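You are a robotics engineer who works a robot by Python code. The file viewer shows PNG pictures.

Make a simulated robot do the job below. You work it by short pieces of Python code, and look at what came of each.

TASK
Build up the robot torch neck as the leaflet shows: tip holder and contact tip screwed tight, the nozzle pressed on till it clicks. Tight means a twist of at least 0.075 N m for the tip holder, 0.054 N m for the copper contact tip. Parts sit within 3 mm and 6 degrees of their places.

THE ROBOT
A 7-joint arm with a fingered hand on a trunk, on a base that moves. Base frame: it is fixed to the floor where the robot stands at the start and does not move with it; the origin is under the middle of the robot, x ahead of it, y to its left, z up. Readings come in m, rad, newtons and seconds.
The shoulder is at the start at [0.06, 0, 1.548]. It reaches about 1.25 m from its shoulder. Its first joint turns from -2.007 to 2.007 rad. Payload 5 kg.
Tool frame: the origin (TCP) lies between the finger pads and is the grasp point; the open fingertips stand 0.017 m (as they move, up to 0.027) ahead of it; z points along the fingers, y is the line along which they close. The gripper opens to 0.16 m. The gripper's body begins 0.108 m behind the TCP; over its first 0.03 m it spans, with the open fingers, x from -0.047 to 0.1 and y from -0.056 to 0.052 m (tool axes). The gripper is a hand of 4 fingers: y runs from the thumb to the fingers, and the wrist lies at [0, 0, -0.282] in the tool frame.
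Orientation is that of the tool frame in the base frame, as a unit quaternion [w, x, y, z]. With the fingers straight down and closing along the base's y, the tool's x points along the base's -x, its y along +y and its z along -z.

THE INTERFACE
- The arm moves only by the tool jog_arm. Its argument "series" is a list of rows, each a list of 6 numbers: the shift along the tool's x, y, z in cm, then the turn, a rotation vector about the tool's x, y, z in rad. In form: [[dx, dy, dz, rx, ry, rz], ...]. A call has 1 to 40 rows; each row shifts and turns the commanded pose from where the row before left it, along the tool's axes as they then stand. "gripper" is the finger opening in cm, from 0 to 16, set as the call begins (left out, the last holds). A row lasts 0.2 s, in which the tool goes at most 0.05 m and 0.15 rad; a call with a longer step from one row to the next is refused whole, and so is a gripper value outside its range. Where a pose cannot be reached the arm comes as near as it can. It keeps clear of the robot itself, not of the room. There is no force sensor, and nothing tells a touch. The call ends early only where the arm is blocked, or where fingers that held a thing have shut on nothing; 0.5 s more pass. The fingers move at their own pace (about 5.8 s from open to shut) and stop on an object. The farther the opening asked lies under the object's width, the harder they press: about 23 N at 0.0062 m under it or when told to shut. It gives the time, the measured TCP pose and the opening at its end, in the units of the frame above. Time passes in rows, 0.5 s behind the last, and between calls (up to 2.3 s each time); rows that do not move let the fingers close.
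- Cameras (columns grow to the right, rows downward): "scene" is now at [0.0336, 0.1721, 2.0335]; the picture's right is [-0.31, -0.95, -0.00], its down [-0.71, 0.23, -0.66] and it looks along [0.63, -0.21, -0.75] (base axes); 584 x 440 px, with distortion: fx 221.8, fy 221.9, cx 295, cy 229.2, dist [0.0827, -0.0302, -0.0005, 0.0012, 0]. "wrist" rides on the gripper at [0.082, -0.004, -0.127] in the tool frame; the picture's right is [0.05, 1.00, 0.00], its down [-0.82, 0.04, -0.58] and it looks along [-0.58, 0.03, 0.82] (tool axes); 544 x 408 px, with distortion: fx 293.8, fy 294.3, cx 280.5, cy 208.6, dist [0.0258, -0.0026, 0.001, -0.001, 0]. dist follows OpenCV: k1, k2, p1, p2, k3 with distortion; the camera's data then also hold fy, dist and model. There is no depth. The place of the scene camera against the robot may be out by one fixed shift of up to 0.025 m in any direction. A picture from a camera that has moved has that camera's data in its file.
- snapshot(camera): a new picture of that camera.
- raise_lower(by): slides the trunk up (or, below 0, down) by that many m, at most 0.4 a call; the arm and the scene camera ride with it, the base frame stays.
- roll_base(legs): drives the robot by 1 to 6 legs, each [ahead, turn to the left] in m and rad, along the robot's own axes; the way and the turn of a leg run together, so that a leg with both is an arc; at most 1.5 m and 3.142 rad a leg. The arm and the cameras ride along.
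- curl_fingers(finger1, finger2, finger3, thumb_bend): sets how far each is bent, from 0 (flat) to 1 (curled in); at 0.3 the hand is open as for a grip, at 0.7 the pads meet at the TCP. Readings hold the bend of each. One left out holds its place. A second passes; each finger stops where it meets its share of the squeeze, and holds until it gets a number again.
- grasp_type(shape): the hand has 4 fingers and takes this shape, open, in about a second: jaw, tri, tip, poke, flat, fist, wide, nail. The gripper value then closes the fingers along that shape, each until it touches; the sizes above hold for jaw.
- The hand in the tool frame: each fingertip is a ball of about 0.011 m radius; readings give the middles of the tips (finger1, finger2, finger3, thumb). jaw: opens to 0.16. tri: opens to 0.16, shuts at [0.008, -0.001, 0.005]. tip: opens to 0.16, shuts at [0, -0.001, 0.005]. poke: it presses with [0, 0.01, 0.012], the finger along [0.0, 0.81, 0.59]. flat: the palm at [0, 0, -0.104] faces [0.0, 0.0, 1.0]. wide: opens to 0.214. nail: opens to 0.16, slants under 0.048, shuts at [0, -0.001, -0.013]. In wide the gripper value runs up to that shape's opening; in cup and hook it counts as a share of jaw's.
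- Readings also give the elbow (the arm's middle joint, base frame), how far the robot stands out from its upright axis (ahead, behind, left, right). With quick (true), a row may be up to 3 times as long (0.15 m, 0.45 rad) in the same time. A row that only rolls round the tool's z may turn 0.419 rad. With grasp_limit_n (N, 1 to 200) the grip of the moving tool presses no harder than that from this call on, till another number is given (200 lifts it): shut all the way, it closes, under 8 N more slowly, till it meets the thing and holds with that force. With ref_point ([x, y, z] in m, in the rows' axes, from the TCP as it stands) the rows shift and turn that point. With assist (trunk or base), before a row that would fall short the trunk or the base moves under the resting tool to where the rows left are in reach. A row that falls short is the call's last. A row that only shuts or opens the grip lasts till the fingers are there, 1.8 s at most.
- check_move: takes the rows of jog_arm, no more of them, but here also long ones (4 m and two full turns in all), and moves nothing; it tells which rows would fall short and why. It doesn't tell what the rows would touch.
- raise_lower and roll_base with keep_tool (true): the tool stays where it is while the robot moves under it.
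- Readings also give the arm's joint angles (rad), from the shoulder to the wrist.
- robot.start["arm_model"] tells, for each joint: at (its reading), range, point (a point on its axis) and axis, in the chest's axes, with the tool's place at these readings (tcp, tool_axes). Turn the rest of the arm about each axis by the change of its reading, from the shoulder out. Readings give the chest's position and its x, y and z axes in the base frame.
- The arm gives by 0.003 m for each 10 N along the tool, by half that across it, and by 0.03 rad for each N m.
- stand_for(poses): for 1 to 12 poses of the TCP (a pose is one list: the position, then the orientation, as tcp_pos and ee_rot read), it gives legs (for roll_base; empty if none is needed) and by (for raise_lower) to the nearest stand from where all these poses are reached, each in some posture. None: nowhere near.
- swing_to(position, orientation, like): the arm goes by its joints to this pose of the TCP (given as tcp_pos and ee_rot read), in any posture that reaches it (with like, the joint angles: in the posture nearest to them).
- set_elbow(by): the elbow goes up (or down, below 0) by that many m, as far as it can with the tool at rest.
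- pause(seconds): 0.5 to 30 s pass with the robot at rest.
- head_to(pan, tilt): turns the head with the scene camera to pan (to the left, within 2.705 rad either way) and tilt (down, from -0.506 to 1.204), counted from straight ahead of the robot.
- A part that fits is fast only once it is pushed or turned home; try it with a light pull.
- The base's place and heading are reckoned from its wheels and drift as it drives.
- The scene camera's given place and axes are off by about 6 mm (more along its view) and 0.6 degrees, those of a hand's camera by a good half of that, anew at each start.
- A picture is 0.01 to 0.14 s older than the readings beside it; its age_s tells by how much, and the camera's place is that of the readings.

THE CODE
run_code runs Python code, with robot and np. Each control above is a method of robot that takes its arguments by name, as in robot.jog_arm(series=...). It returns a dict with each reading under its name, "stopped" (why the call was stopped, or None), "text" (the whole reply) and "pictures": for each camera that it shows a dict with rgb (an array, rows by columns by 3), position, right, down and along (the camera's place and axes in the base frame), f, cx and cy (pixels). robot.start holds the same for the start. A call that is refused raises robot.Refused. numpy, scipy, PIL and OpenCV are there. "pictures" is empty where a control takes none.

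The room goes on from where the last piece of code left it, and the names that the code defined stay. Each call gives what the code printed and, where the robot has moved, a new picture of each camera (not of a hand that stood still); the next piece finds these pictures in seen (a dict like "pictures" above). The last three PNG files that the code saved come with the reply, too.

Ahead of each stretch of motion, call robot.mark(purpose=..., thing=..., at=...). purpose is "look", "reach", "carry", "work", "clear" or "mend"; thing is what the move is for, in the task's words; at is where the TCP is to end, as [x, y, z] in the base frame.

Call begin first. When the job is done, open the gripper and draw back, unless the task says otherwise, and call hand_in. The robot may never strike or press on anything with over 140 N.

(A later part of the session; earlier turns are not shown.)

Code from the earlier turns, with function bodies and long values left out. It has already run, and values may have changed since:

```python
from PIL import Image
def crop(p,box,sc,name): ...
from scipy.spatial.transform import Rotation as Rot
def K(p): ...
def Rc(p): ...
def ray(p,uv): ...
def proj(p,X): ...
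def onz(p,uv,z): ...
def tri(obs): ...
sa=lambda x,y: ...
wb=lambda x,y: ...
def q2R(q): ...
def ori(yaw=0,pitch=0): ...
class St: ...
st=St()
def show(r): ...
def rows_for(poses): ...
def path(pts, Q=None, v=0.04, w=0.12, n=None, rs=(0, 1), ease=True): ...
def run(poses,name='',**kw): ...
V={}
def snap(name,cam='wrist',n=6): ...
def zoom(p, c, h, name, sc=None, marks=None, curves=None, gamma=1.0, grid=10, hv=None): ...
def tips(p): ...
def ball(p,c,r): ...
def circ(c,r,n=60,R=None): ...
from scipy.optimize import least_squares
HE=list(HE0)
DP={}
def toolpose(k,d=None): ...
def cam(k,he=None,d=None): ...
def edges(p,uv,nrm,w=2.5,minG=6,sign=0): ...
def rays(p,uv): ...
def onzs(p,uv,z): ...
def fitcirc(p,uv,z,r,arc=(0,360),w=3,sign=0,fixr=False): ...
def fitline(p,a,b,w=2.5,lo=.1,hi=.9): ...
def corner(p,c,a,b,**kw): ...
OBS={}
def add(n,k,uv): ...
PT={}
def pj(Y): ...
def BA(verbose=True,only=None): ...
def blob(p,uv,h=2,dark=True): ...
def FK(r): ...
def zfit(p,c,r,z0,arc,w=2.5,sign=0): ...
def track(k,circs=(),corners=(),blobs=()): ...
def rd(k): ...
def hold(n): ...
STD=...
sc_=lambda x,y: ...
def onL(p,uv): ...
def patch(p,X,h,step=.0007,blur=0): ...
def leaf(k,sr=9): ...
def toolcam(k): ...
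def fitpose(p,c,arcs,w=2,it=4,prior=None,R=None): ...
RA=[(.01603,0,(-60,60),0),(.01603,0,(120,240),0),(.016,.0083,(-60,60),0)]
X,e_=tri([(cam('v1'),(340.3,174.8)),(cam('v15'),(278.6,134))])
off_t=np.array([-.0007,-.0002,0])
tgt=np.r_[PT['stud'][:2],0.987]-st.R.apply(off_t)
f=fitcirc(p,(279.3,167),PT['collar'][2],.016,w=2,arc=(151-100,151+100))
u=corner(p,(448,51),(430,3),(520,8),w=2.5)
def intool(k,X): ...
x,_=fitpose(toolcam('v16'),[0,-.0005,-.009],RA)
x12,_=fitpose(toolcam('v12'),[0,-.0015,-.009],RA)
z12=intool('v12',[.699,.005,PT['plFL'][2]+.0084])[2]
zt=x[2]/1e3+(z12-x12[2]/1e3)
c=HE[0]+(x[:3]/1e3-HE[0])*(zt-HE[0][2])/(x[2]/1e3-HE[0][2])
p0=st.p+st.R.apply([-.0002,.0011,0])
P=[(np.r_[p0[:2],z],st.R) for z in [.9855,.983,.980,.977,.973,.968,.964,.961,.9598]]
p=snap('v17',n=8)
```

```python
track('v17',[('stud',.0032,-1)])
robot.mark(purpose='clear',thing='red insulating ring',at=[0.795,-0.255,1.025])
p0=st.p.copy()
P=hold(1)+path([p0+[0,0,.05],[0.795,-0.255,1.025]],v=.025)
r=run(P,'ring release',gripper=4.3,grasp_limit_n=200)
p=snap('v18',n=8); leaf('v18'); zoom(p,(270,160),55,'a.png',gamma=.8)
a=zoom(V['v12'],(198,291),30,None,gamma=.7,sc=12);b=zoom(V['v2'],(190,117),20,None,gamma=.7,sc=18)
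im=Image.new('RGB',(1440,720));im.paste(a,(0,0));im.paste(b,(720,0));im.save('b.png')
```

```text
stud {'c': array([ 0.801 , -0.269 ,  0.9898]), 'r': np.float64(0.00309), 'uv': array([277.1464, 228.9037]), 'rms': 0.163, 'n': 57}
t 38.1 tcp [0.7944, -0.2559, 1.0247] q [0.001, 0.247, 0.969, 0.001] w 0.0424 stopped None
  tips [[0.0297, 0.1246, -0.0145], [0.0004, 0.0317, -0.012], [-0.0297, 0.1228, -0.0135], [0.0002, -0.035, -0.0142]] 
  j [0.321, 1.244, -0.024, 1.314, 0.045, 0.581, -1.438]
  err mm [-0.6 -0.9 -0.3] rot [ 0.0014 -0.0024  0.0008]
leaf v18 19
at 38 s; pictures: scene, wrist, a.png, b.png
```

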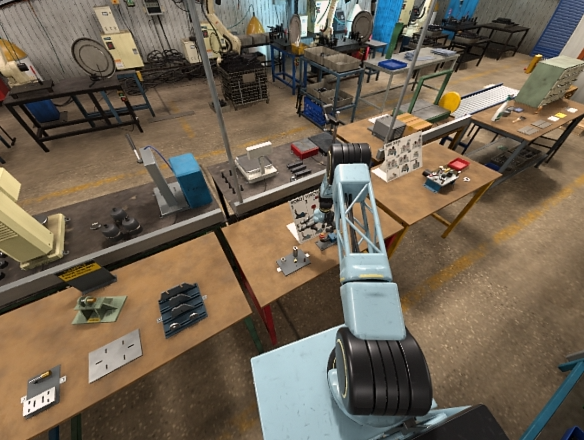

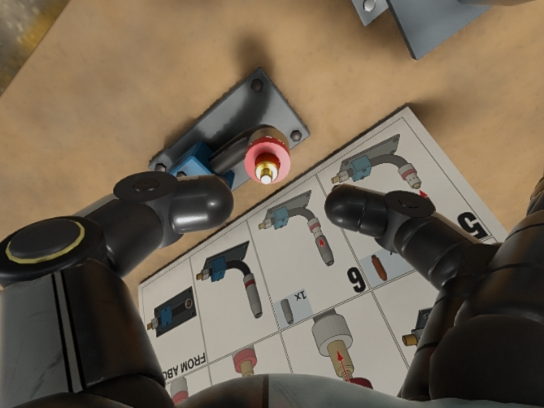

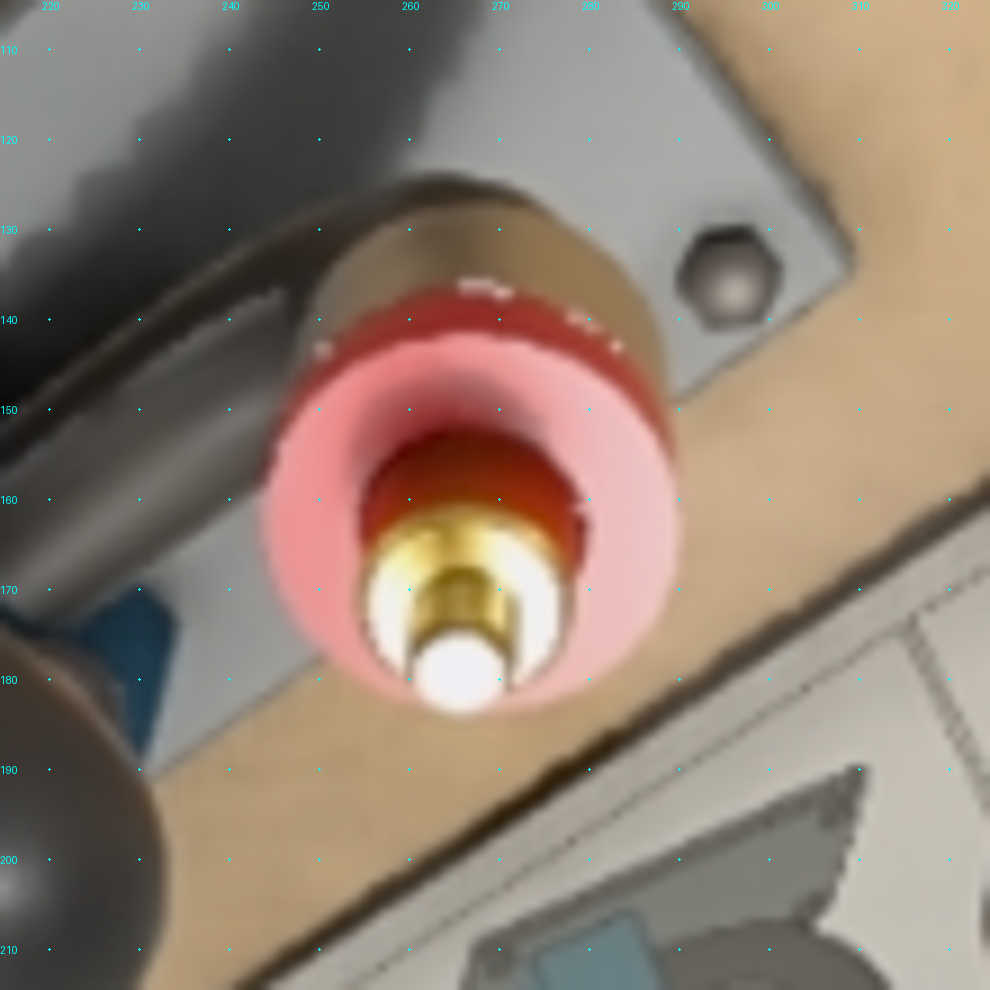

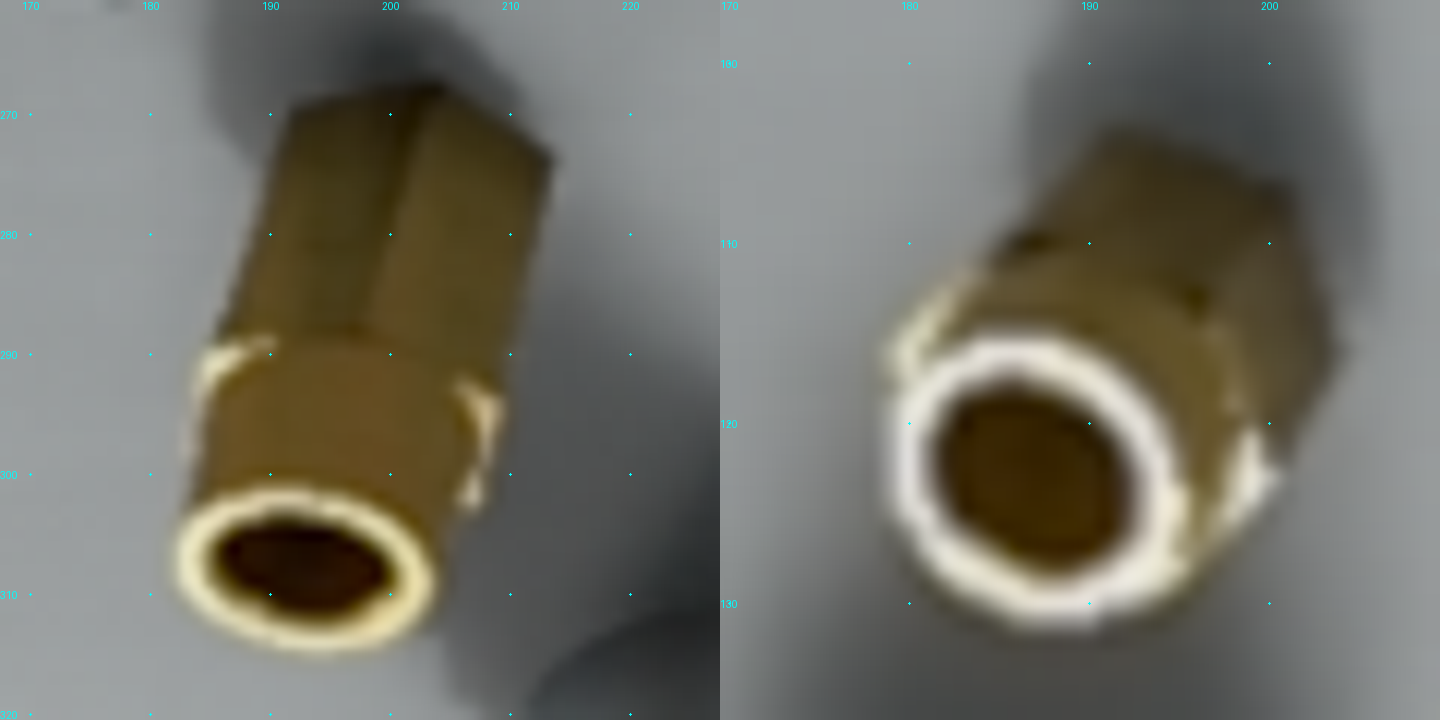

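```python
track('v18',[('stud',.0032,-1)]); BA(only=['stud','holO','tiptop','nozI','plFL'])
for uv in [(191.8,269.3),(204.3,267.3),(213.8,273.6)]:
    d=onz(cam('v12'),uv,PT['plFL'][2])-PT['holO']; print(np.hypot(*d[:2]),np.degrees(np.arctan2(d[1],d[0])))
H=PT['holO'].copy()
robot.mark(purpose='reach',thing='tip holder',at=[H[0],H[1],0.892])
r=robot.grasp_type(shape='tip'); st.r=r
P=path([[0.745,-0.12,1.025],[H[0],H[1],1.0],[H[0],H[1],0.925]],ori(-0.85,0),n=18)
r=run(P,'over holder',gripper=2.6)
p=snap('v19',n=8); zoom(p,(280,180),55,'a.png',gamma=.7)
```

```text
stud {'c': array([ 0.8022, -0.2687,  0.9898]), 'r': np.float64(0.00314), 'uv': array([265.5867, 179.4261]), 'rms': 0.063, 'n': 60}
HE [-1.49  1.13 -1.04  1.52 -0.59 -2.32] sd [0.52 0.5  0.96 1.55 1.63 1.34] rms px 0.092
holO [ 0.7261 -0.0689  0.8937] [0.5  0.5  1.01] maxres 0.12
tiptop [ 0.7134 -0.1242  0.9072] [0.51 0.46 0.98] maxres 0.17
plFL [0.6566 0.0169 0.8699] [0.47 0.43 0.98] maxres 0.2
stud [ 0.8019 -0.2689  0.9898] [0.53 0.45 0.98] maxres 0.15
nozI [ 0.7765 -0.0845  0.9462] [0.56 0.48 1.02] maxres 0.12
v7 [ 0.1  0.9  0.3 -0.5  0.4 -1.1]
v8 [-1.2 -0.1 -0.  -0.3  0.3  0.5]
v9 [ 0.3  0.1  0.6 -0.8 -0.3  1.8]
0.008223180088681276 -169.92924392398575
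0.008168583881669335 130.03486875208674
0.007894742186642822 73.17273149350198
t 43.1 tcp [0.7253, -0.0694, 0.9242] q [-0.001, 0.415, 0.91, 0.001] w 0.0265 stopped None
  tips [[0.0297, 0.1246, -0.0145], [0.0013, 0.0243, 0.0056], [-0.0302, 0.122, -0.0135], [-0.001, -0.0263, 0.0038]] 
  j [0.059, 1.312, -0.061, 1.536, 0.209, 0.302, -0.991]
  err mm [-0.8053 -0.4778 -0.8   ] rot [ 0.0026  0.001  -0.0057]
at 43 s; pictures: scene, wrist, a.png
```

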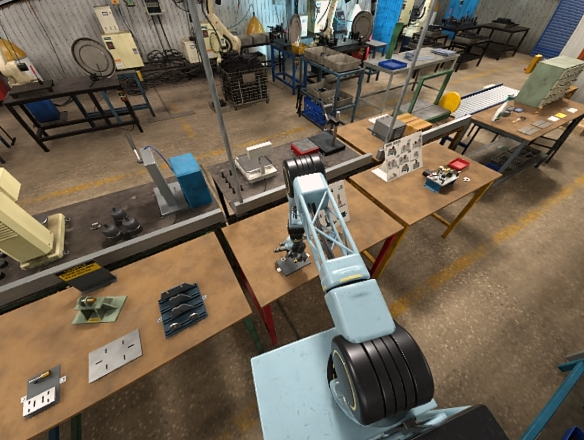

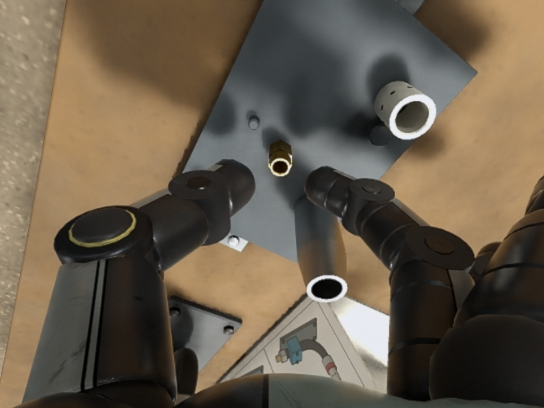

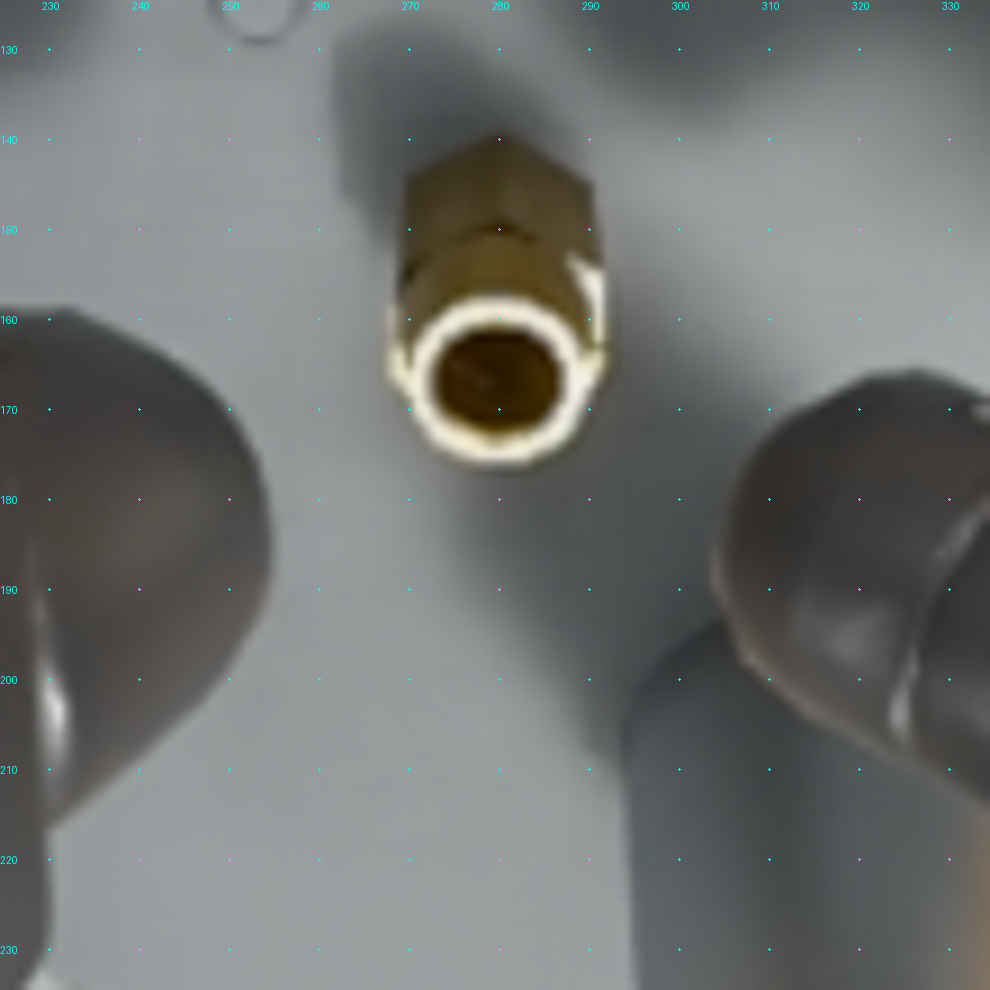

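```python
track('v19',STD['circs']+[('nozI',.008,1)],[('plBL','plFL',.3,'plBR',.2)]); leaf('v19'); BA(only=['holO','nozI']); rd('v19')
d=intool('v19',PT['holO']);print(d*1e3,intool('v19',PT['tiptop']),intool('v19',PT['nozI']))
t=st.p+st.R.apply([d[0],d[1],0]); t[2]=0.8925
r=run(path([t+[0,0,.015],t],v=.012),'holder down',gripper=2.2)
p=snap('v20',n=8); track('v20',STD['circs']+[('nozI',.008,1)],[('plBL','plFL',.3,'plBR',.2)]); BA(only=['holO']); rd('v20'); print(intool('v20',PT['holO'])*1e3); zoom(p,(280,180),55,'a.png',gamma=.7)
```

```text
difO {'c': array([0.7545, 0.0005, 0.8997]), 'r': np.float64(0.0117), 'uv': array([411.9659, 117.5524]), 'rms': 0.072, 'n': 60}
difI {'c': array([0.7545, 0.0006, 0.899 ]), 'r': np.float64(0.00832), 'uv': array([411.5116, 117.0954]), 'rms': 0.063, 'n': 60}
holO {'c': array([ 0.727 , -0.0698,  0.8937]), 'r': np.float64(0.00601), 'uv': array([279.862 , 166.9872]), 'rms': 0.13, 'n': 56}
holI {'c': array([ 0.727 , -0.0699,  0.8936]), 'r': np.float64(0.0045), 'uv': array([279.7664, 166.9811]), 'rms': 0.193, 'n': 60}
nozI {'c': array([ 0.7777, -0.0858,  0.9462]), 'r': np.float64(0.00835), 'uv': array([326.3245, 288.7418]), 'rms': 0.11, 'n': 60}
plBL [478.1954  72.5062] [0.4453 3.0815]
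leaf v19 1
HE [-1.27  0.89 -1.13  1.57 -1.41 -2.38] sd [0.49 0.46 0.93 1.48 1.53 1.28] rms px 0.094
holO [ 0.726  -0.0692  0.8939] [0.45 0.44 0.98] maxres 0.16
nozI [ 0.7764 -0.0848  0.9465] [0.51 0.44 0.98] maxres 0.11
v7 [ 0.1  0.9  0.3 -0.2  0.1 -1.3]
v8 [-1.2 -0.1  0.  -0.3 -0.3  0.2]
v9 [ 0.4  0.   0.7 -0.8 -0.4  1.4]
v19 FK [-1.5 -0.1 -0.1] [ 2.8  1.5 -4.5] meas [-0.8 -0.5 -0.8] [ 2.6  1.  -5.7] BA [-1.3  0.1 -1.2] [ 1.9  2.2 -4. ] [-0.0001, 0.0003, 1.5472]
[-1.1659  0.7206 29.8772] [-0.0345 -0.0451  0.0164] [-0.0459  0.0284 -0.0228]
t 44.4 tcp [0.7266, -0.0689, 0.8935] q [-0.001, 0.414, 0.91, 0.001] w 0.0212 stopped None
  tips [[0.0298, 0.1232, -0.0156], [0.0007, 0.021, 0.0063], [-0.0302, 0.1206, -0.0109], [-0.0003, -0.0228, 0.0047]] 
  j [0.051, 1.377, -0.072, 1.478, 0.255, 0.298, -1.025]
  err mm [-0.8161  0.4225  1.    ] rot [ 0.0026  0.001  -0.0039]
difO {'c': array([0.7541, 0.0014, 0.8999]), 'r': np.float64(0.01175), 'uv': array([437.1628, 137.8718]), 'rms': 0.087, 'n': 57}
difI {'c': array([0.754 , 0.0014, 0.8993]), 'r': np.float64(0.00844), 'uv': array([436.4746, 137.1067]), 'rms': 0.09, 'n': 56}
holO {'c': array([ 0.7265, -0.0698,  0.8939]), 'r': np.float64(0.006), 'uv': array([277.034 , 193.0944]), 'rms': 0.107, 'n': 60}
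holI {'c': array([ 0.7263, -0.0697,  0.8938]), 'r': np.float64(0.00455), 'uv': array([276.8925, 192.7524]), 'rms': 0.2, 'n': 60}
nozI {'c': array([ 0.7784, -0.0863,  0.9465]), 'r': np.float64(0.00853), 'uv': array([332.7648, 343.4474]), 'rms': 0.069, 'n': 60}
plBL [513.6646  81.5517] [ 2.6896 -0.0174]
HE [-1.28  1.04 -1.05  1.85 -1.86 -2.26] sd [0.46 0.43 0.92 1.45 1.48 1.26] rms px 0.094
holO [ 0.7261 -0.0692  0.894 ] [0.43 0.42 0.97] maxres 0.23
v7 [ 0.1  0.9  0.4 -0.3  0.  -1.1]
v8 [-1.3 -0.1  0.1 -0.4 -0.6  0.2]
v9 [ 0.3  0.   0.8 -0.9 -0.4  1.4]
v20 FK [-1.   0.6 -0.6] [ 3.5  1.5 -5.2] meas [-0.8  0.4  1. ] [ 2.6  1.  -3.9] BA [-0.7  0.3 -0.3] [ 1.9  2.  -4.4] [0.0004, 0.0009, 1.5487]
[ 0.3315 -0.5879 -1.8132]
at 44 s; pictures: scene, wrist, a.png
```

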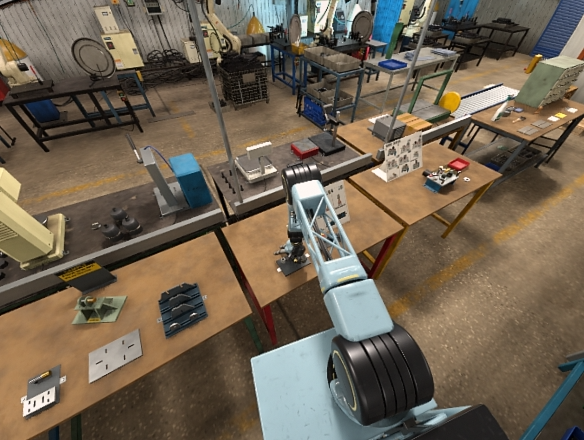

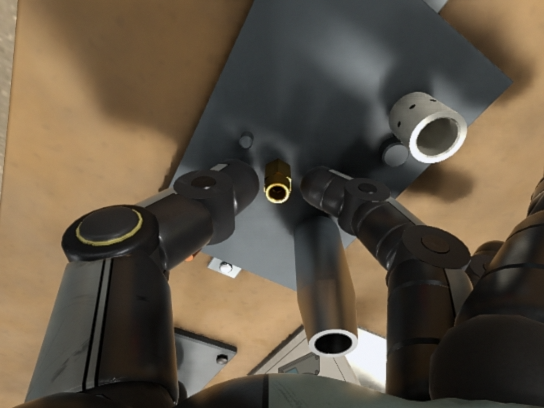

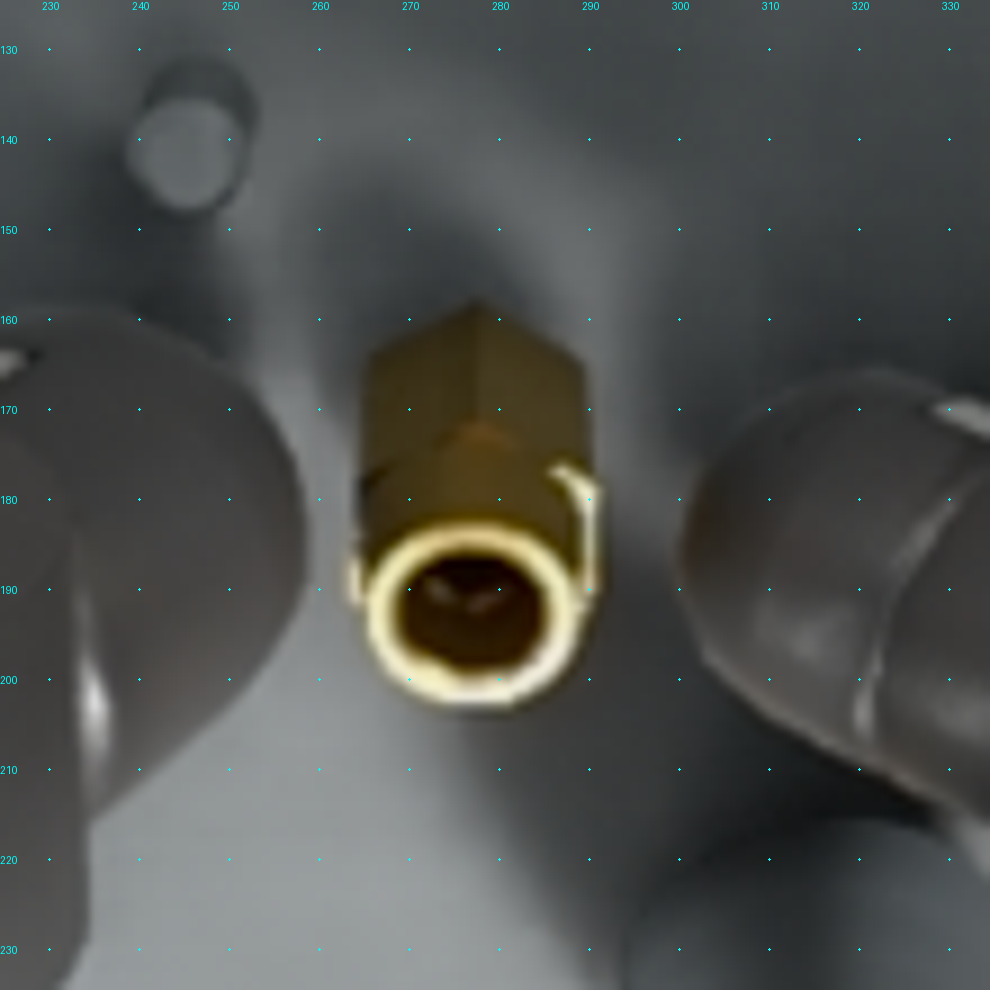

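```python
t=st.p+st.R.apply([.0003,-.0008,.0004])
r=run([(t,st.R),(t,st.R)],'holder close',gripper=0,grasp_limit_n=7)
p=snap('v21',n=8); zoom(p,(280,180),45,'a.png',gamma=.6)
```

```text
t 45.9 tcp [0.7258, -0.0688, 0.8909] q [-0.001, 0.415, 0.91, 0.002] w 0.0108 stopped None
  tips [[0.0297, 0.1089, -0.0025], [0.0003, 0.0164, 0.0059], [-0.0302, 0.1091, -0.0031], [0.0003, -0.0159, 0.0038]] 
  j [0.052, 1.377, -0.072, 1.48, 0.255, 0.295, -1.026]
  err mm [-0.8171  0.8251 -1.2   ] rot [ 0.0045  0.0002 -0.0057]
at 46 s; pictures: scene, wrist, a.png
```

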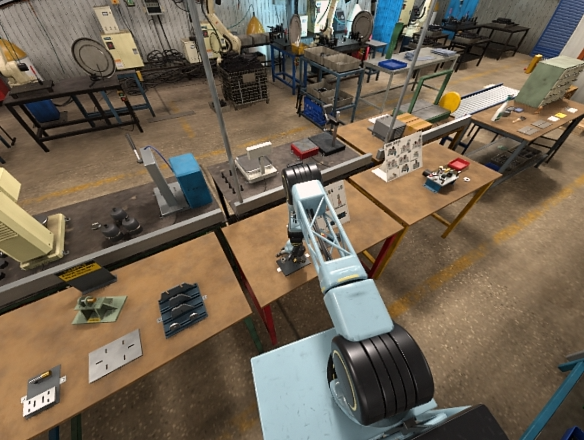

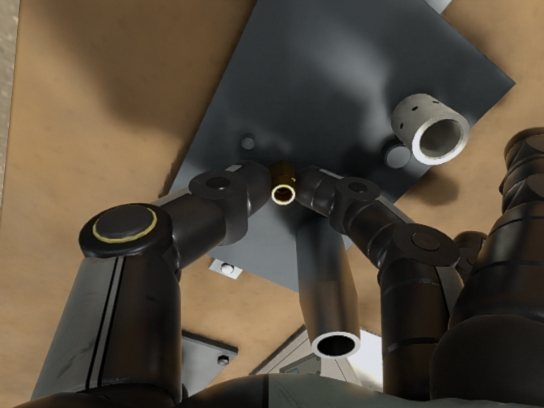

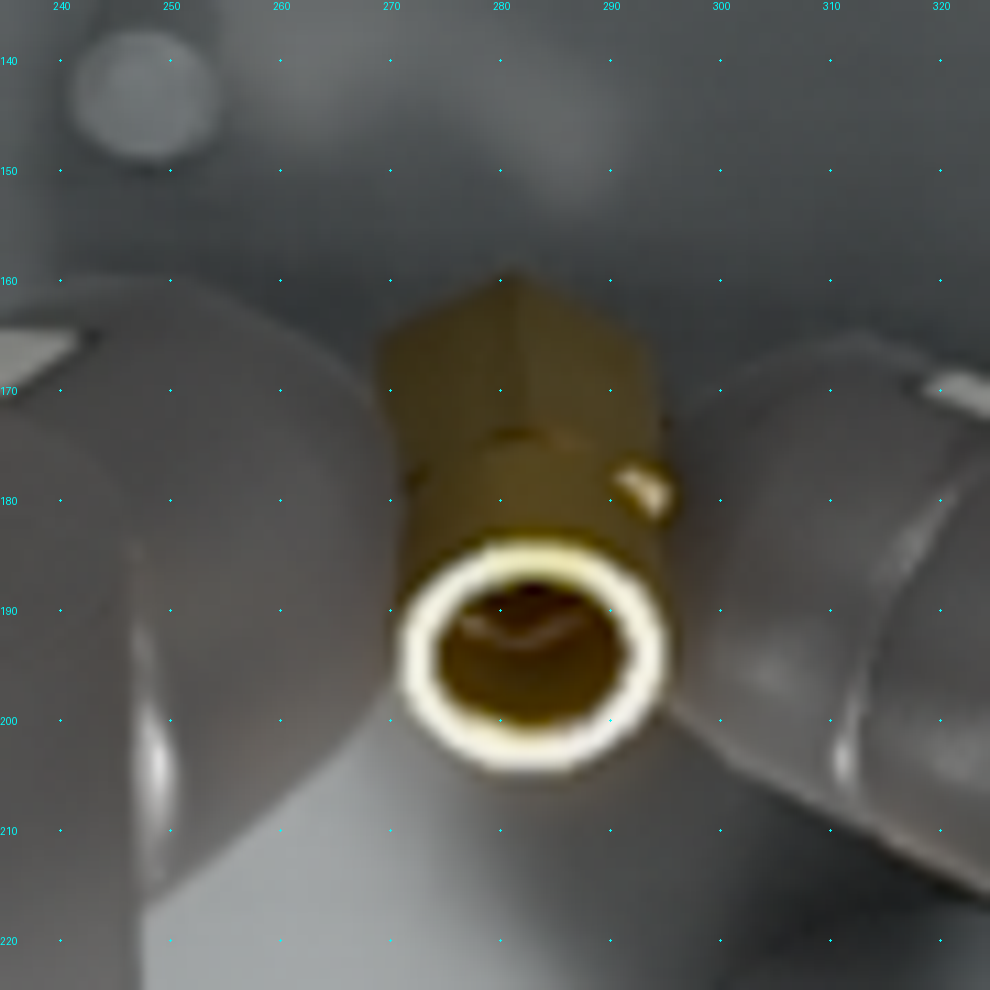

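```python
N=PT['stud'].copy()
robot.mark(purpose='carry',thing='tip holder',at=[N[0],N[1],1.008])
p0=st.p.copy()
P=path([p0+[0,0,.06],p0+[0,-0.01,.16],[N[0]-.01,N[1]+.03,1.065],[N[0],N[1],1.042]],ori(0.95,0),rs=(.25,.97),n=22)
print(robot.check_move(series=rows_for(P))['text'])
r=run(P,'holder carry')
p=snap('v22',n=10); leaf('v22'); zoom(p,(280,165),50,'a.png',gamma=.7)
```

```text
every row is in reach
fingertips at the last pose, as now bent (base frame): [[0.696, -0.231, 1.044], [0.788, -0.26, 1.035], [0.73, -0.181, 1.044], [0.814, -0.278, 1.037]]
t 50.8 tcp [0.8015, -0.2688, 1.0404] q [-0.001, -0.455, 0.891, 0.0] w 0.0096 stopped None
  tips [[0.0301, 0.0942, 0.0051], [0.0003, 0.0164, 0.0059], [-0.03, 0.0951, 0.0051], [0.0003, -0.0159, 0.0038]] 
  j [0.536, 1.262, 0.316, 1.288, -0.497, 0.67, -2.55]
  err mm [-0.398   0.2372 -1.6   ] rot [-0.0009  0.0018 -0.0057]
leaf v22 10
at 51 s; pictures: scene, wrist, a.png
```

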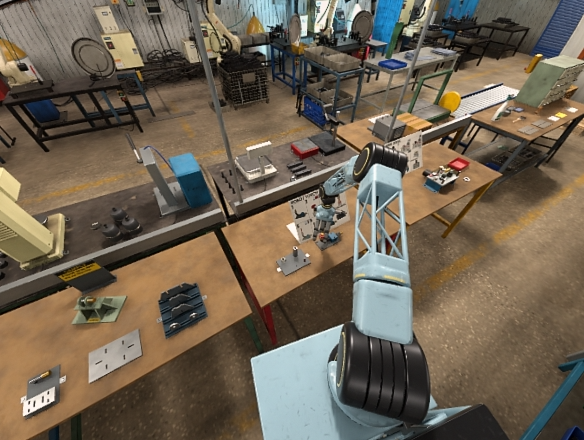

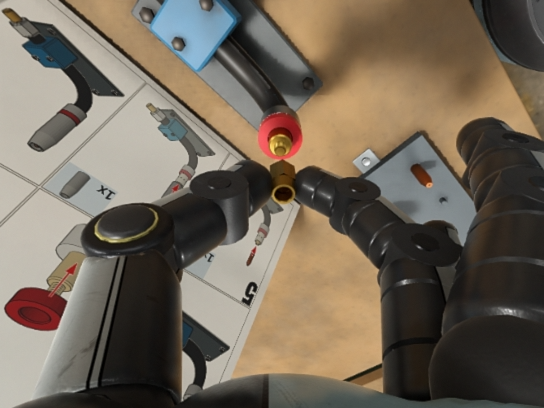

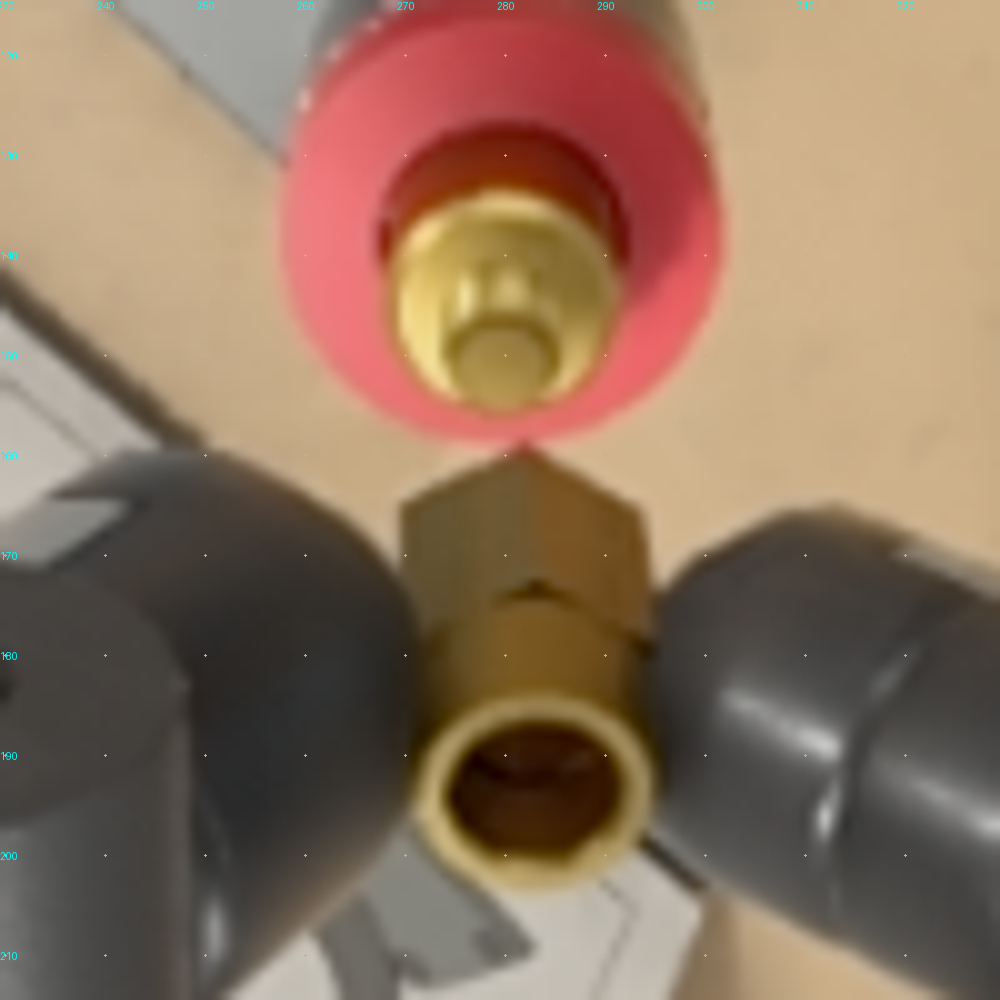

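```python
p=cam('v22')
f=fitcirc(p,(279.7,150.8),PT['stud'][2],.0032,w=1.5,sign=-1);print(f); add('stud','v22',f['uv'])
for k,uv in [('v22',(279.8,138)),('v18',(266.7,163))]:
    f=fitcirc(cam(k),uv,.9675,.016,w=2);print(f);add('ringN',k,f['uv'])
track('v22',corners=[('plFR','plFL',.2,'plBR',.3),('tabBR','tabFR',.9,'tabBL',.07)],blobs=['tiptop'])
track('v21',STD['circs'][:2]+[('nozI',.008,1)],[('plBL','plFL',.3,'plBR',.2)])
BA(only=['stud','ringN','tiptop','plFR']); rd('v22'); rd('v21')
print('stud',intool('v22',PT['stud'])*1e3,'hold at grip',intool('v21',PT['holO'])*1e3)
def holderpose(k,zt,top,fv,sv):
    p=toolcam(k); a=fitcirc(p,top,zt,.006,w=1.5,sign=-1); b=fitcirc(p,top,zt,.0045,w=1.5,sign=1)
    v=corner(p,fv,*sv,w=1.5,lo=.2,hi=.8); B=onz(p,v,zt+.024)-[.0081,0,0]; T=(a['c']+b['c'])/2
    print(k,a,b,v,'\n top',T*1e3,'bot',B*1e3,'axis',(B-T)/.024); return T,B
holderpose('v20',intool('v20',PT['holO'])[2],(277,193),(277.8,157.8),[(265.6,163.8),(289.3,164.8)])
T,B=holderpose('v22',intool('v21',PT['holO'])[2]+.0002,(283,193.5),(281.8,158.6),[(269.6,165.2),(293.6,165.6)])
print(st.r['text'])
```

```text
{'c': array([ 0.8012, -0.2681,  0.9899]), 'r': np.float64(0.00276), 'uv': array([279.7783, 151.3838]), 'rms': 0.176, 'n': 52}
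{'c': array([ 0.8014, -0.2679,  0.9675]), 'r': np.float64(0.01593), 'uv': array([279.6498, 138.6267]), 'rms': 0.212, 'n': 53}
{'c': array([ 0.8022, -0.2691,  0.9675]), 'r': np.float64(0.01608), 'uv': array([267.0165, 163.6469]), 'rms': 0.154, 'n': 60}
plFR [421.5437 134.426 ] [0.7475 0.4547]
tabBR [351.6968 161.3302] [0.4546 0.3029]
tiptop [425.5894 180.8817] [-2.7444 -3.2778]
difO {'c': array([0.7534, 0.0016, 0.9   ]), 'r': np.float64(0.01156), 'uv': array([439.9825, 139.7096]), 'rms': 0.093, 'n': 50}
difI {'c': array([0.7532, 0.0016, 0.8994]), 'r': np.float64(0.00832), 'uv': array([439.3782, 138.7975]), 'rms': 0.135, 'n': 56}
nozI {'c': array([ 0.7759, -0.0839,  0.9466]), 'r': np.float64(0.00831), 'uv': array([335.4978, 345.5693]), 'rms': 0.068, 'n': 60}
plBL [516.2089  82.8333] [ 1.2573 -0.6986]
HE [-0.87  0.72 -1.31  0.61 -2.1  -2.59] sd [0.37 0.33 0.88 1.22 1.24 1.12] rms px 0.194
tiptop [ 0.7135 -0.1248  0.9069] [0.4  0.45 0.97] maxres 2.79
plFR [ 0.6953 -0.1588  0.8703] [0.35 0.36 0.9 ] maxres 0.44
stud [ 0.8013 -0.2688  0.9904] [0.32 0.3  0.88] maxres 0.16
ringN [ 0.8014 -0.2687  0.9685] [0.36 0.33 1.  ] maxres 0.02
v7 [ 0.1  1.1  0.3 -0.4 -0.2 -1.3]
v8 [-1.3 -0.1  0.1 -0.2 -0.5  0.2]
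v9 [ 0.3  0.   0.7 -0.8 -0.4  1.5]
v22 FK [-1.5  0.4 -0.9] [ 0.5  1.4 -5.4] meas [-0.4  0.2 -1.6] [-0.9  1.8 -5.7] BA [-0.2 -0.2 -1.3] [-0.7  2.2 -5.8] [0.0, -0.0005, 1.5478]
v21 FK [-0.9  0.  -0.6] [ 2.7  0.6 -5.3] meas [-0.8  0.8 -1.2] [ 4.5  0.2 -5.7] BA [-0.9  0.2 -0.9] [ 3.3  0.4 -5.1] [0.0005, 0.001, 1.5487]
stud [-0.1618  0.4806 50.3712] hold at grip [ 0.2499  0.3145 -2.9632]
v20 {'c': array([ 0.0006, -0.0007, -0.0021]), 'r': np.float64(0.00594), 'uv': array([277.0327, 193.0948]), 'rms': 0.103, 'n': 60} {'c': array([ 0.0008, -0.0008, -0.0021]), 'r': np.float64(0.0045), 'uv': array([276.892 , 192.7531]), 'rms': 0.197, 'n': 60} [277.9142 157.8575] 
 top [ 0.736  -0.7871 -2.0839] bot [ 0.5713 -0.8697 21.9161] axis [-0.0069 -0.0034  1.    ]
v22 {'c': array([ 0.0006,  0.0023, -0.0028]), 'r': np.float64(0.00592), 'uv': array([283.0977, 194.1911]), 'rms': 0.13, 'n': 48} {'c': array([ 0.0007,  0.0023, -0.0028]), 'r': np.float64(0.00454), 'uv': array([283.0039, 193.9126]), 'rms': 0.198, 'n': 60} [282.2487 158.8816] 
 top [ 0.6608  2.3063 -2.7632] bot [ 0.4073  1.5595 21.2368] axis [-0.0106 -0.0311  1.    ]
time: 50.8
tcp_pos: [0.8015, -0.2688, 1.0404]
ee_rot: [-0.001, -0.455, 0.891, 0.0]
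width: 0.0096
shape: tip
bend: [0.27, 0.67, 0.27, 0.68]
fingertips: [[0.0301, 0.0942, 0.0051], [0.0003, 0.0164, 0.0059], [-0.03, 0.0951, 0.0051], [0.0003, -0.0159, 0.0038]]
joint angles: [0.536, 1.262, 0.316, 1.288, -0.497, 0.67, -2.55]
elbow: [0.4856, -0.2378, 1.66]
joints allow a turn about the tool's z of: [6.283, -0.698]
trunk travel left (down, up): [-0.903, 0.087]
robot x, y, heading: [-0.0021, -0.0018, -0.005]
stands out: [0.868, 0.31, 0.35, 0.364]
chest position: [0.0, -0.0005, 1.5478]
chest axes: [[1.0, 0.0, 0.0], [0.0, 1.0, 0.0], [0.0, 0.0, 1.0]]
head pan, tilt: [-0.318, 0.852]
at 51 s; pictures: none, as the robot has not moved
```

```python
del OBS['tiptop']['v22']; BA(only=['stud'])
def align(k,B,ax,target,yaw=None):
    # command that puts tool point B at target with tool direction ax straight down (carrying over the present following error)
    t,R=toolpose(k); a=R.apply(ax/np.linalg.norm(ax)); dR=Rot.from_rotvec(np.cross(a,[0,0,-1.]))
    Rn=dR*R; tn=np.array(target)-Rn.apply(B)
    return st.p+(tn-t),dR*st.R
N=PT['stud'].copy()
B=np.array([.00055,.0016,.0212]);ax=np.array([-.004,-.028,1])
t,Q=align('v22',B,ax,N+[0,0,.002]);print(t)
r=run(path([t+[0,0,.012],t],Q,v=.01),'holder over')
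p=snap('v23',n=10); leaf('v23'); zoom(p,(280,170),45,'a.png',gamma=.7)
p=cam('v23'); f=fitcirc(p,proj(p,PT['ringN'])[0],PT['ringN'][2],.016,w=2.5,arc=(234-95,234+95));print(f);add('ringN','v23',f['uv'])
BA(only=['stud']); rd('v23'); print('stud',intool('v23',PT['stud'])*1e3)
T,B=holderpose('v23',-.0027,(283,193.5),(281.8,158.6),[(269.6,165.2),(293.6,165.6)])
```

```text
HE [-1.    0.83 -1.22  1.39 -1.77 -2.58] sd [0.37 0.33 0.88 1.19 1.24 1.12] rms px 0.094
stud [ 0.8014 -0.2689  0.9902] [0.32 0.3  0.88] maxres 0.18
v7 [ 0.1  1.1  0.4 -0.2 -0.  -1.2]
v8 [-1.3 -0.1  0.1 -0.1 -0.5  0.2]
v9 [ 0.3  0.   0.7 -0.8 -0.4  1.4]
[ 0.8037 -0.2695  1.0149]
t 52.1 tcp [0.8034, -0.2695, 1.0131] q [-0.006, -0.455, 0.89, 0.01] w 0.0096 stopped None
  tips [[0.0301, 0.0942, 0.0051], [0.0003, 0.0164, 0.0059], [-0.03, 0.0951, 0.0051], [0.0003, -0.0159, 0.0038]] 
  j [0.532, 1.319, 0.321, 1.223, -0.496, 0.696, -2.567]
  err mm [-0.318   0.0049 -1.8391] rot [-0.0024 -0.0036 -0.0048]
leaf v23 8
{'c': array([ 0.8007, -0.2693,  0.9684]), 'r': np.float64(0.01581), 'uv': array([280.9644, 152.8173]), 'rms': 0.13, 'n': 51}
HE [-1.04  0.73 -1.33  1.4  -1.33 -2.29] sd [0.35 0.31 0.87 1.14 1.17 1.09] rms px 0.094
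stud [ 0.8013 -0.269   0.9902] [0.28 0.27 0.87] maxres 0.17
v7 [ 0.   1.1  0.4 -0.2 -0.  -1.2]
v8 [-1.2 -0.1  0.1 -0.2 -0.5  0.2]
v9 [ 0.3  0.   0.7 -0.8 -0.4  1.4]
v23 FK [0.6 0.  1.1] [-5.7 -5.5 -3.2] meas [-0.3  0.  -1.8] [-2.4 -3.6 -4.8] BA [-0.   0.1 -1.3] [-3.2 -4.  -5.8] [-0.0002, -0.0007, 1.5478]
stud [ 0.9983  1.6685 23.4263]
v23 {'c': array([ 0.0003,  0.0022, -0.0027]), 'r': np.float64(0.00608), 'uv': array([282.9319, 194.5469]), 'rms': 0.258, 'n': 48} {'c': array([ 0.0007,  0.0022, -0.0027]), 'r': np.float64(0.00455), 'uv': array([283.1022, 193.9267]), 'rms': 0.195, 'n': 60} [283.2788 159.0156] 
 top [ 0.4636  2.1834 -2.7   ] bot [ 0.2903  2.0081 21.3   ] axis [-0.0072 -0.0073  1.    ]
at 52 s; pictures: scene, wrist, a.png
```

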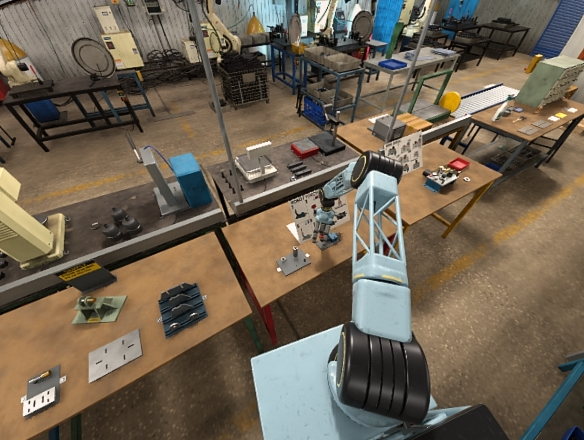

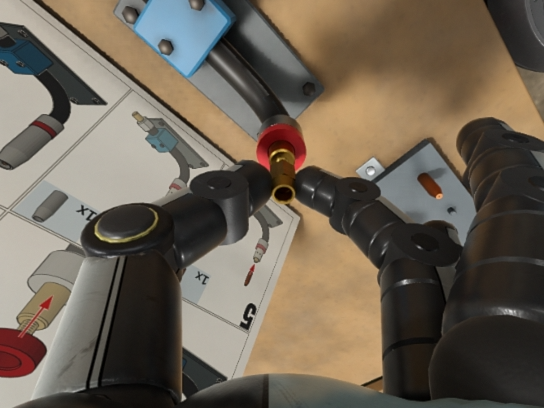

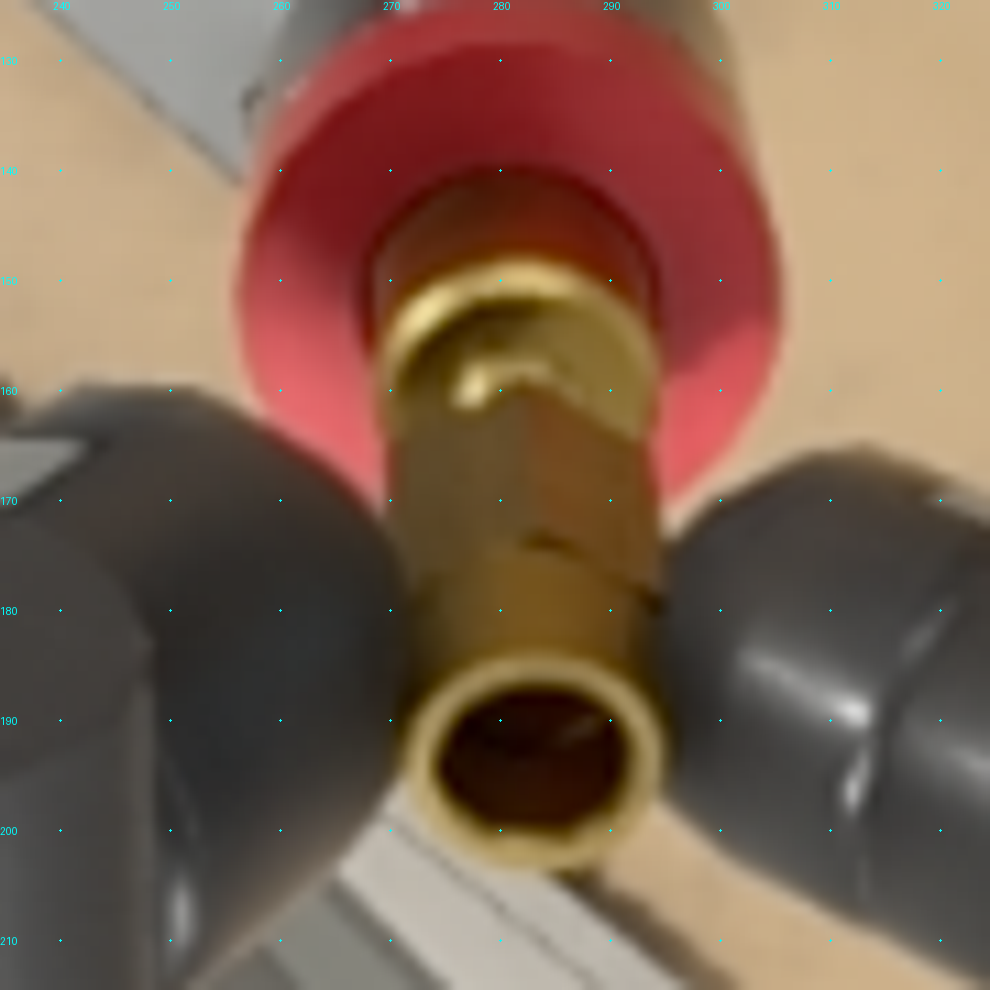

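```python
def locate(k,pts=None,quiet=False):
    # quick pose refinement of one view from the known fixed points
    names=[n for n in OBS if k in OBS[n] and n in PT]
    X=np.array([PT[n] for n in names]);UV=np.array([OBS[n][k] for n in names])
    def res(x):
        t,R=toolpose(k,x/1e3); Y=(R*HE[1]).inv().apply(X-t-R.apply(HE[0])); return np.r_[((pj(Y)-UV)/.2).ravel(),x[:3]/.7,x[3:]/2]
    f=least_squares(res,np.zeros(6),loss='soft_l1',f_scale=2); DP[k]=f.x/1e3
    if not quiet: print('locate',k,len(names),'rms',(f.fun[:-6].std()*.2).round(2)); rd(k)
def yawof(R): v=R.apply([-1,0,0]); return np.arctan2(v[1],v[0])
def neckview(k,n=8):
    snap(k,n=n); leaf(k); p=cam(k); a=np.degrees(yawof(st.R))+180
    f=fitcirc(p,proj(p,PT['ringN'])[0],PT['ringN'][2],.016,w=3,arc=(a-100,a+100));print('ring',f);add('ringN',k,f['uv']); locate(k); return cam(k)
p0=st.p+st.R.apply([.00045,.0001,0])
r=run([(p0+[0,0,-d],st.R) for d in [.0008,.002,.004,.006,.008]],'holder on')
p=neckview('v24'); print('stud',intool('v24',PT['stud'])*1e3); zoom(p,(280,170),45,'a.png',gamma=.7)
print(fitcirc(toolcam('v24'),(283,194),-.0027,.0045,w=2,sign=1))
```

```text
t 53.5 tcp [0.8034, -0.2704, 1.0071] q [-0.006, -0.455, 0.89, 0.01] w 0.009 stopped None
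  tips [[0.0301, 0.0942, 0.0051], [0.0005, 0.0167, 0.0058], [-0.03, 0.0951, 0.0051], [0.0003, -0.0159, 0.0038]] 
  j [0.532, 1.333, 0.319, 1.215, -0.496, 0.693, -2.567]
  err mm [ 0.0251 -0.5872  0.1573] rot [-0.0024 -0.0036 -0.0048]
leaf v24 8
ring {'c': array([ 0.8012, -0.2696,  0.9682]), 'r': np.float64(0.0159), 'uv': array([281.2689, 157.9924]), 'rms': 0.086, 'n': 49}
locate v24 9 rms 0.07
v24 FK [-1.2  0.   0.1] [-3.8 -2.3 -6.2] meas [ 0.  -0.6  0.2] [-2.4 -3.6 -4.8] BA [ 0.3  0.2 -0.3] [-3.4 -2.8 -5.2] [0.0, -0.0004, 1.5478]
stud [ 0.8153  1.9211 16.5023]
{'c': array([ 0.0006,  0.0026, -0.0027]), 'r': np.float64(0.0045), 'uv': array([283.9482, 194.0504]), 'rms': 0.199, 'n': 60}
at 53 s; pictures: scene, wrist, a.png
```

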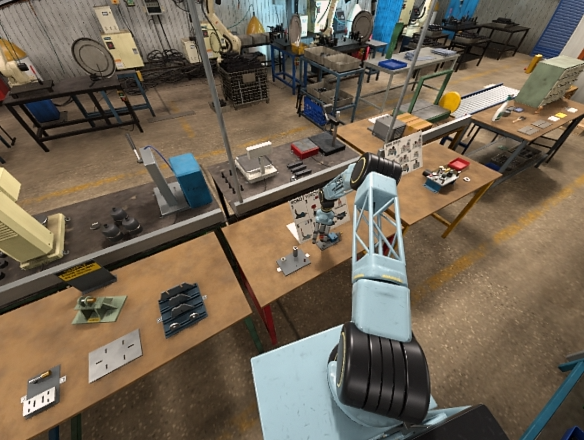

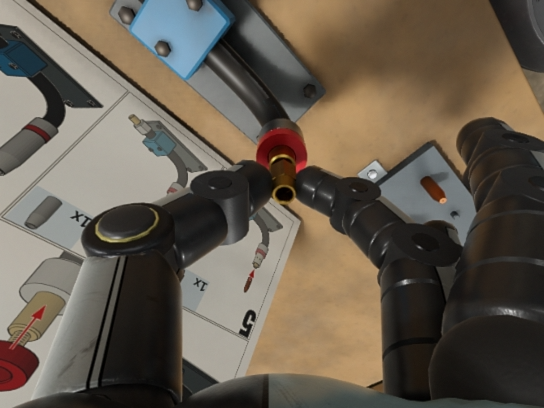

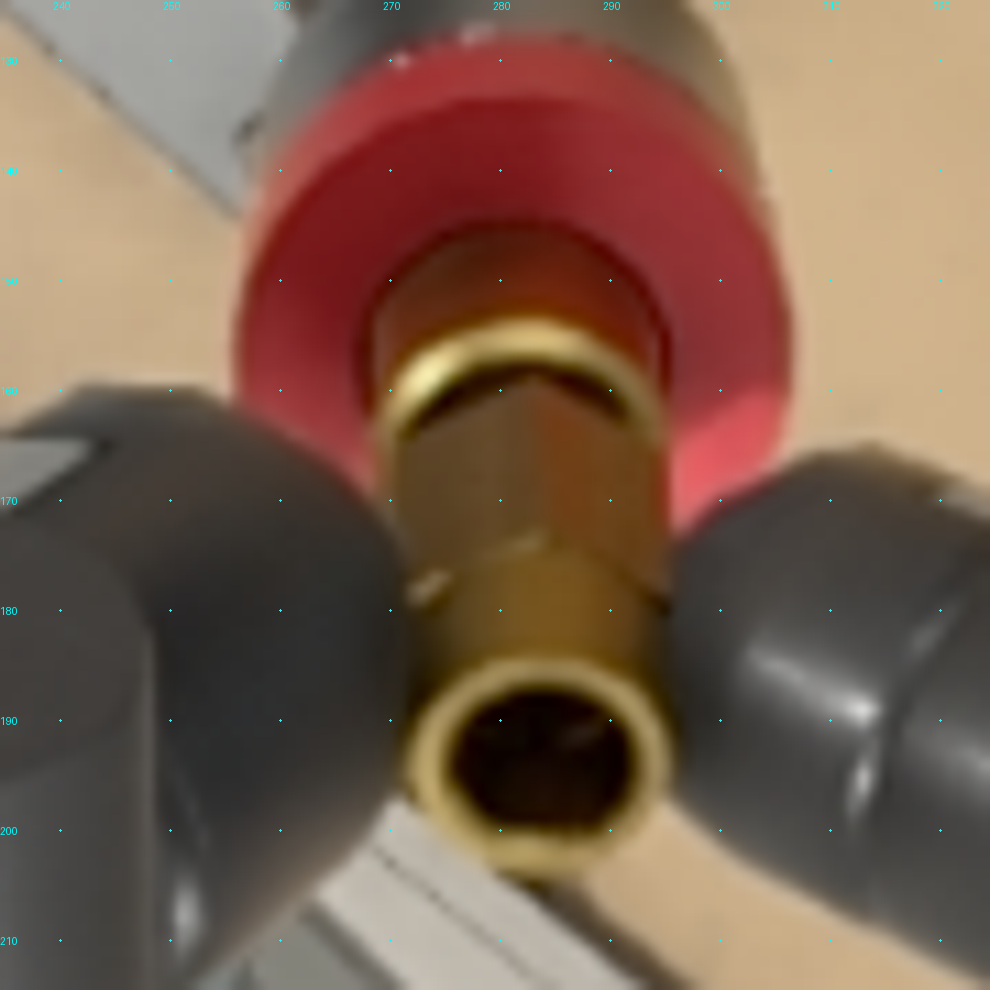

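```python
def turn(C,ang,dz,step=.145):
    n=int(np.ceil(abs(ang)/step)); out=[]
    for i in range(1,n+1):
        Z=Rot.from_euler('z',ang*i/n); out.append((C+Z.apply(st.p-C)+[0,0,dz*i/n],Z*st.R))
    return out
def holdertop(k,g=(283,194),r=.0045):
    p=cam(k); f=fitcirc(p,g,1.008,r,w=3,sign=1); o,d=ray(p,f['uv']); s_=((PT['stud']-o)[:2]@d[:2])/(d[:2]@d[:2]); X=o+d*s_
    print('holder top',f['uv'],'rms',f['rms'],'z',X[2].round(4),'lat',((X-PT['stud'])[:2]*1e3).round(2),'tool',(intool(k,X)*1e3).round(2)); return X
holdertop('v24')
robot.mark(purpose='work',thing='tip holder',at=[N[0],N[1],1.003])
C=st.p+st.R.apply(intool('v24',PT['stud']));print(C)
r=run(turn(C,-3.0,-.0015),'holder turn',gripper=0,grasp_limit_n=12)
p=neckview('v25'); print('stud',intool('v25',PT['stud'])*1e3); zoom(p,(280,170),45,'a.png',gamma=.7); holdertop('v25')
```

```text
holder top [283.9266 194.0598] rms 0.212 z 1.0099 lat [-0.21  0.12] tool [ 0.9   2.61 -3.18]
[ 0.801  -0.2691  0.9905]
t 58.1 tcp [0.7996, -0.2689, 1.006] q [0.012, 0.856, 0.516, 0.009] w 0.0091 stopped None
  tips [[0.0299, 0.094, 0.0042], [-0.0004, 0.0163, 0.006], [-0.0299, 0.0937, 0.0047], [0.0003, -0.0148, 0.004]] 
  j [0.18, 1.304, -0.279, 1.285, 0.492, 0.588, -0.182]
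  err mm [ 1.1446 -0.1293  0.5573] rot [ 0.0001 -0.0026 -0.0066]
leaf v25 3
ring {'c': array([ 0.8019, -0.2691,  0.9682]), 'r': np.float64(0.01594), 'uv': array([280.7336, 158.3777]), 'rms': 0.09, 'n': 60}
locate v25 4 rms 0.16
v25 FK [ 0.6  0.3 -0.6] [ 0.  -3.4 -5.5] meas [ 1.1 -0.1  0.6] [ 0.1 -2.6 -6.6] BA [ 0.5 -0.2 -0.1] [-3.2 -2.7  2.1] [-0.0008, 0.0004, 1.5489]
stud [ 1.0097  1.6296 15.2078]
holder top [283.1252 194.436 ] rms 0.079 z 1.0092 lat [-0.02  0.01] tool [ 1.01  2.2  -3.74]
at 58 s; pictures: scene, wrist, a.png
```

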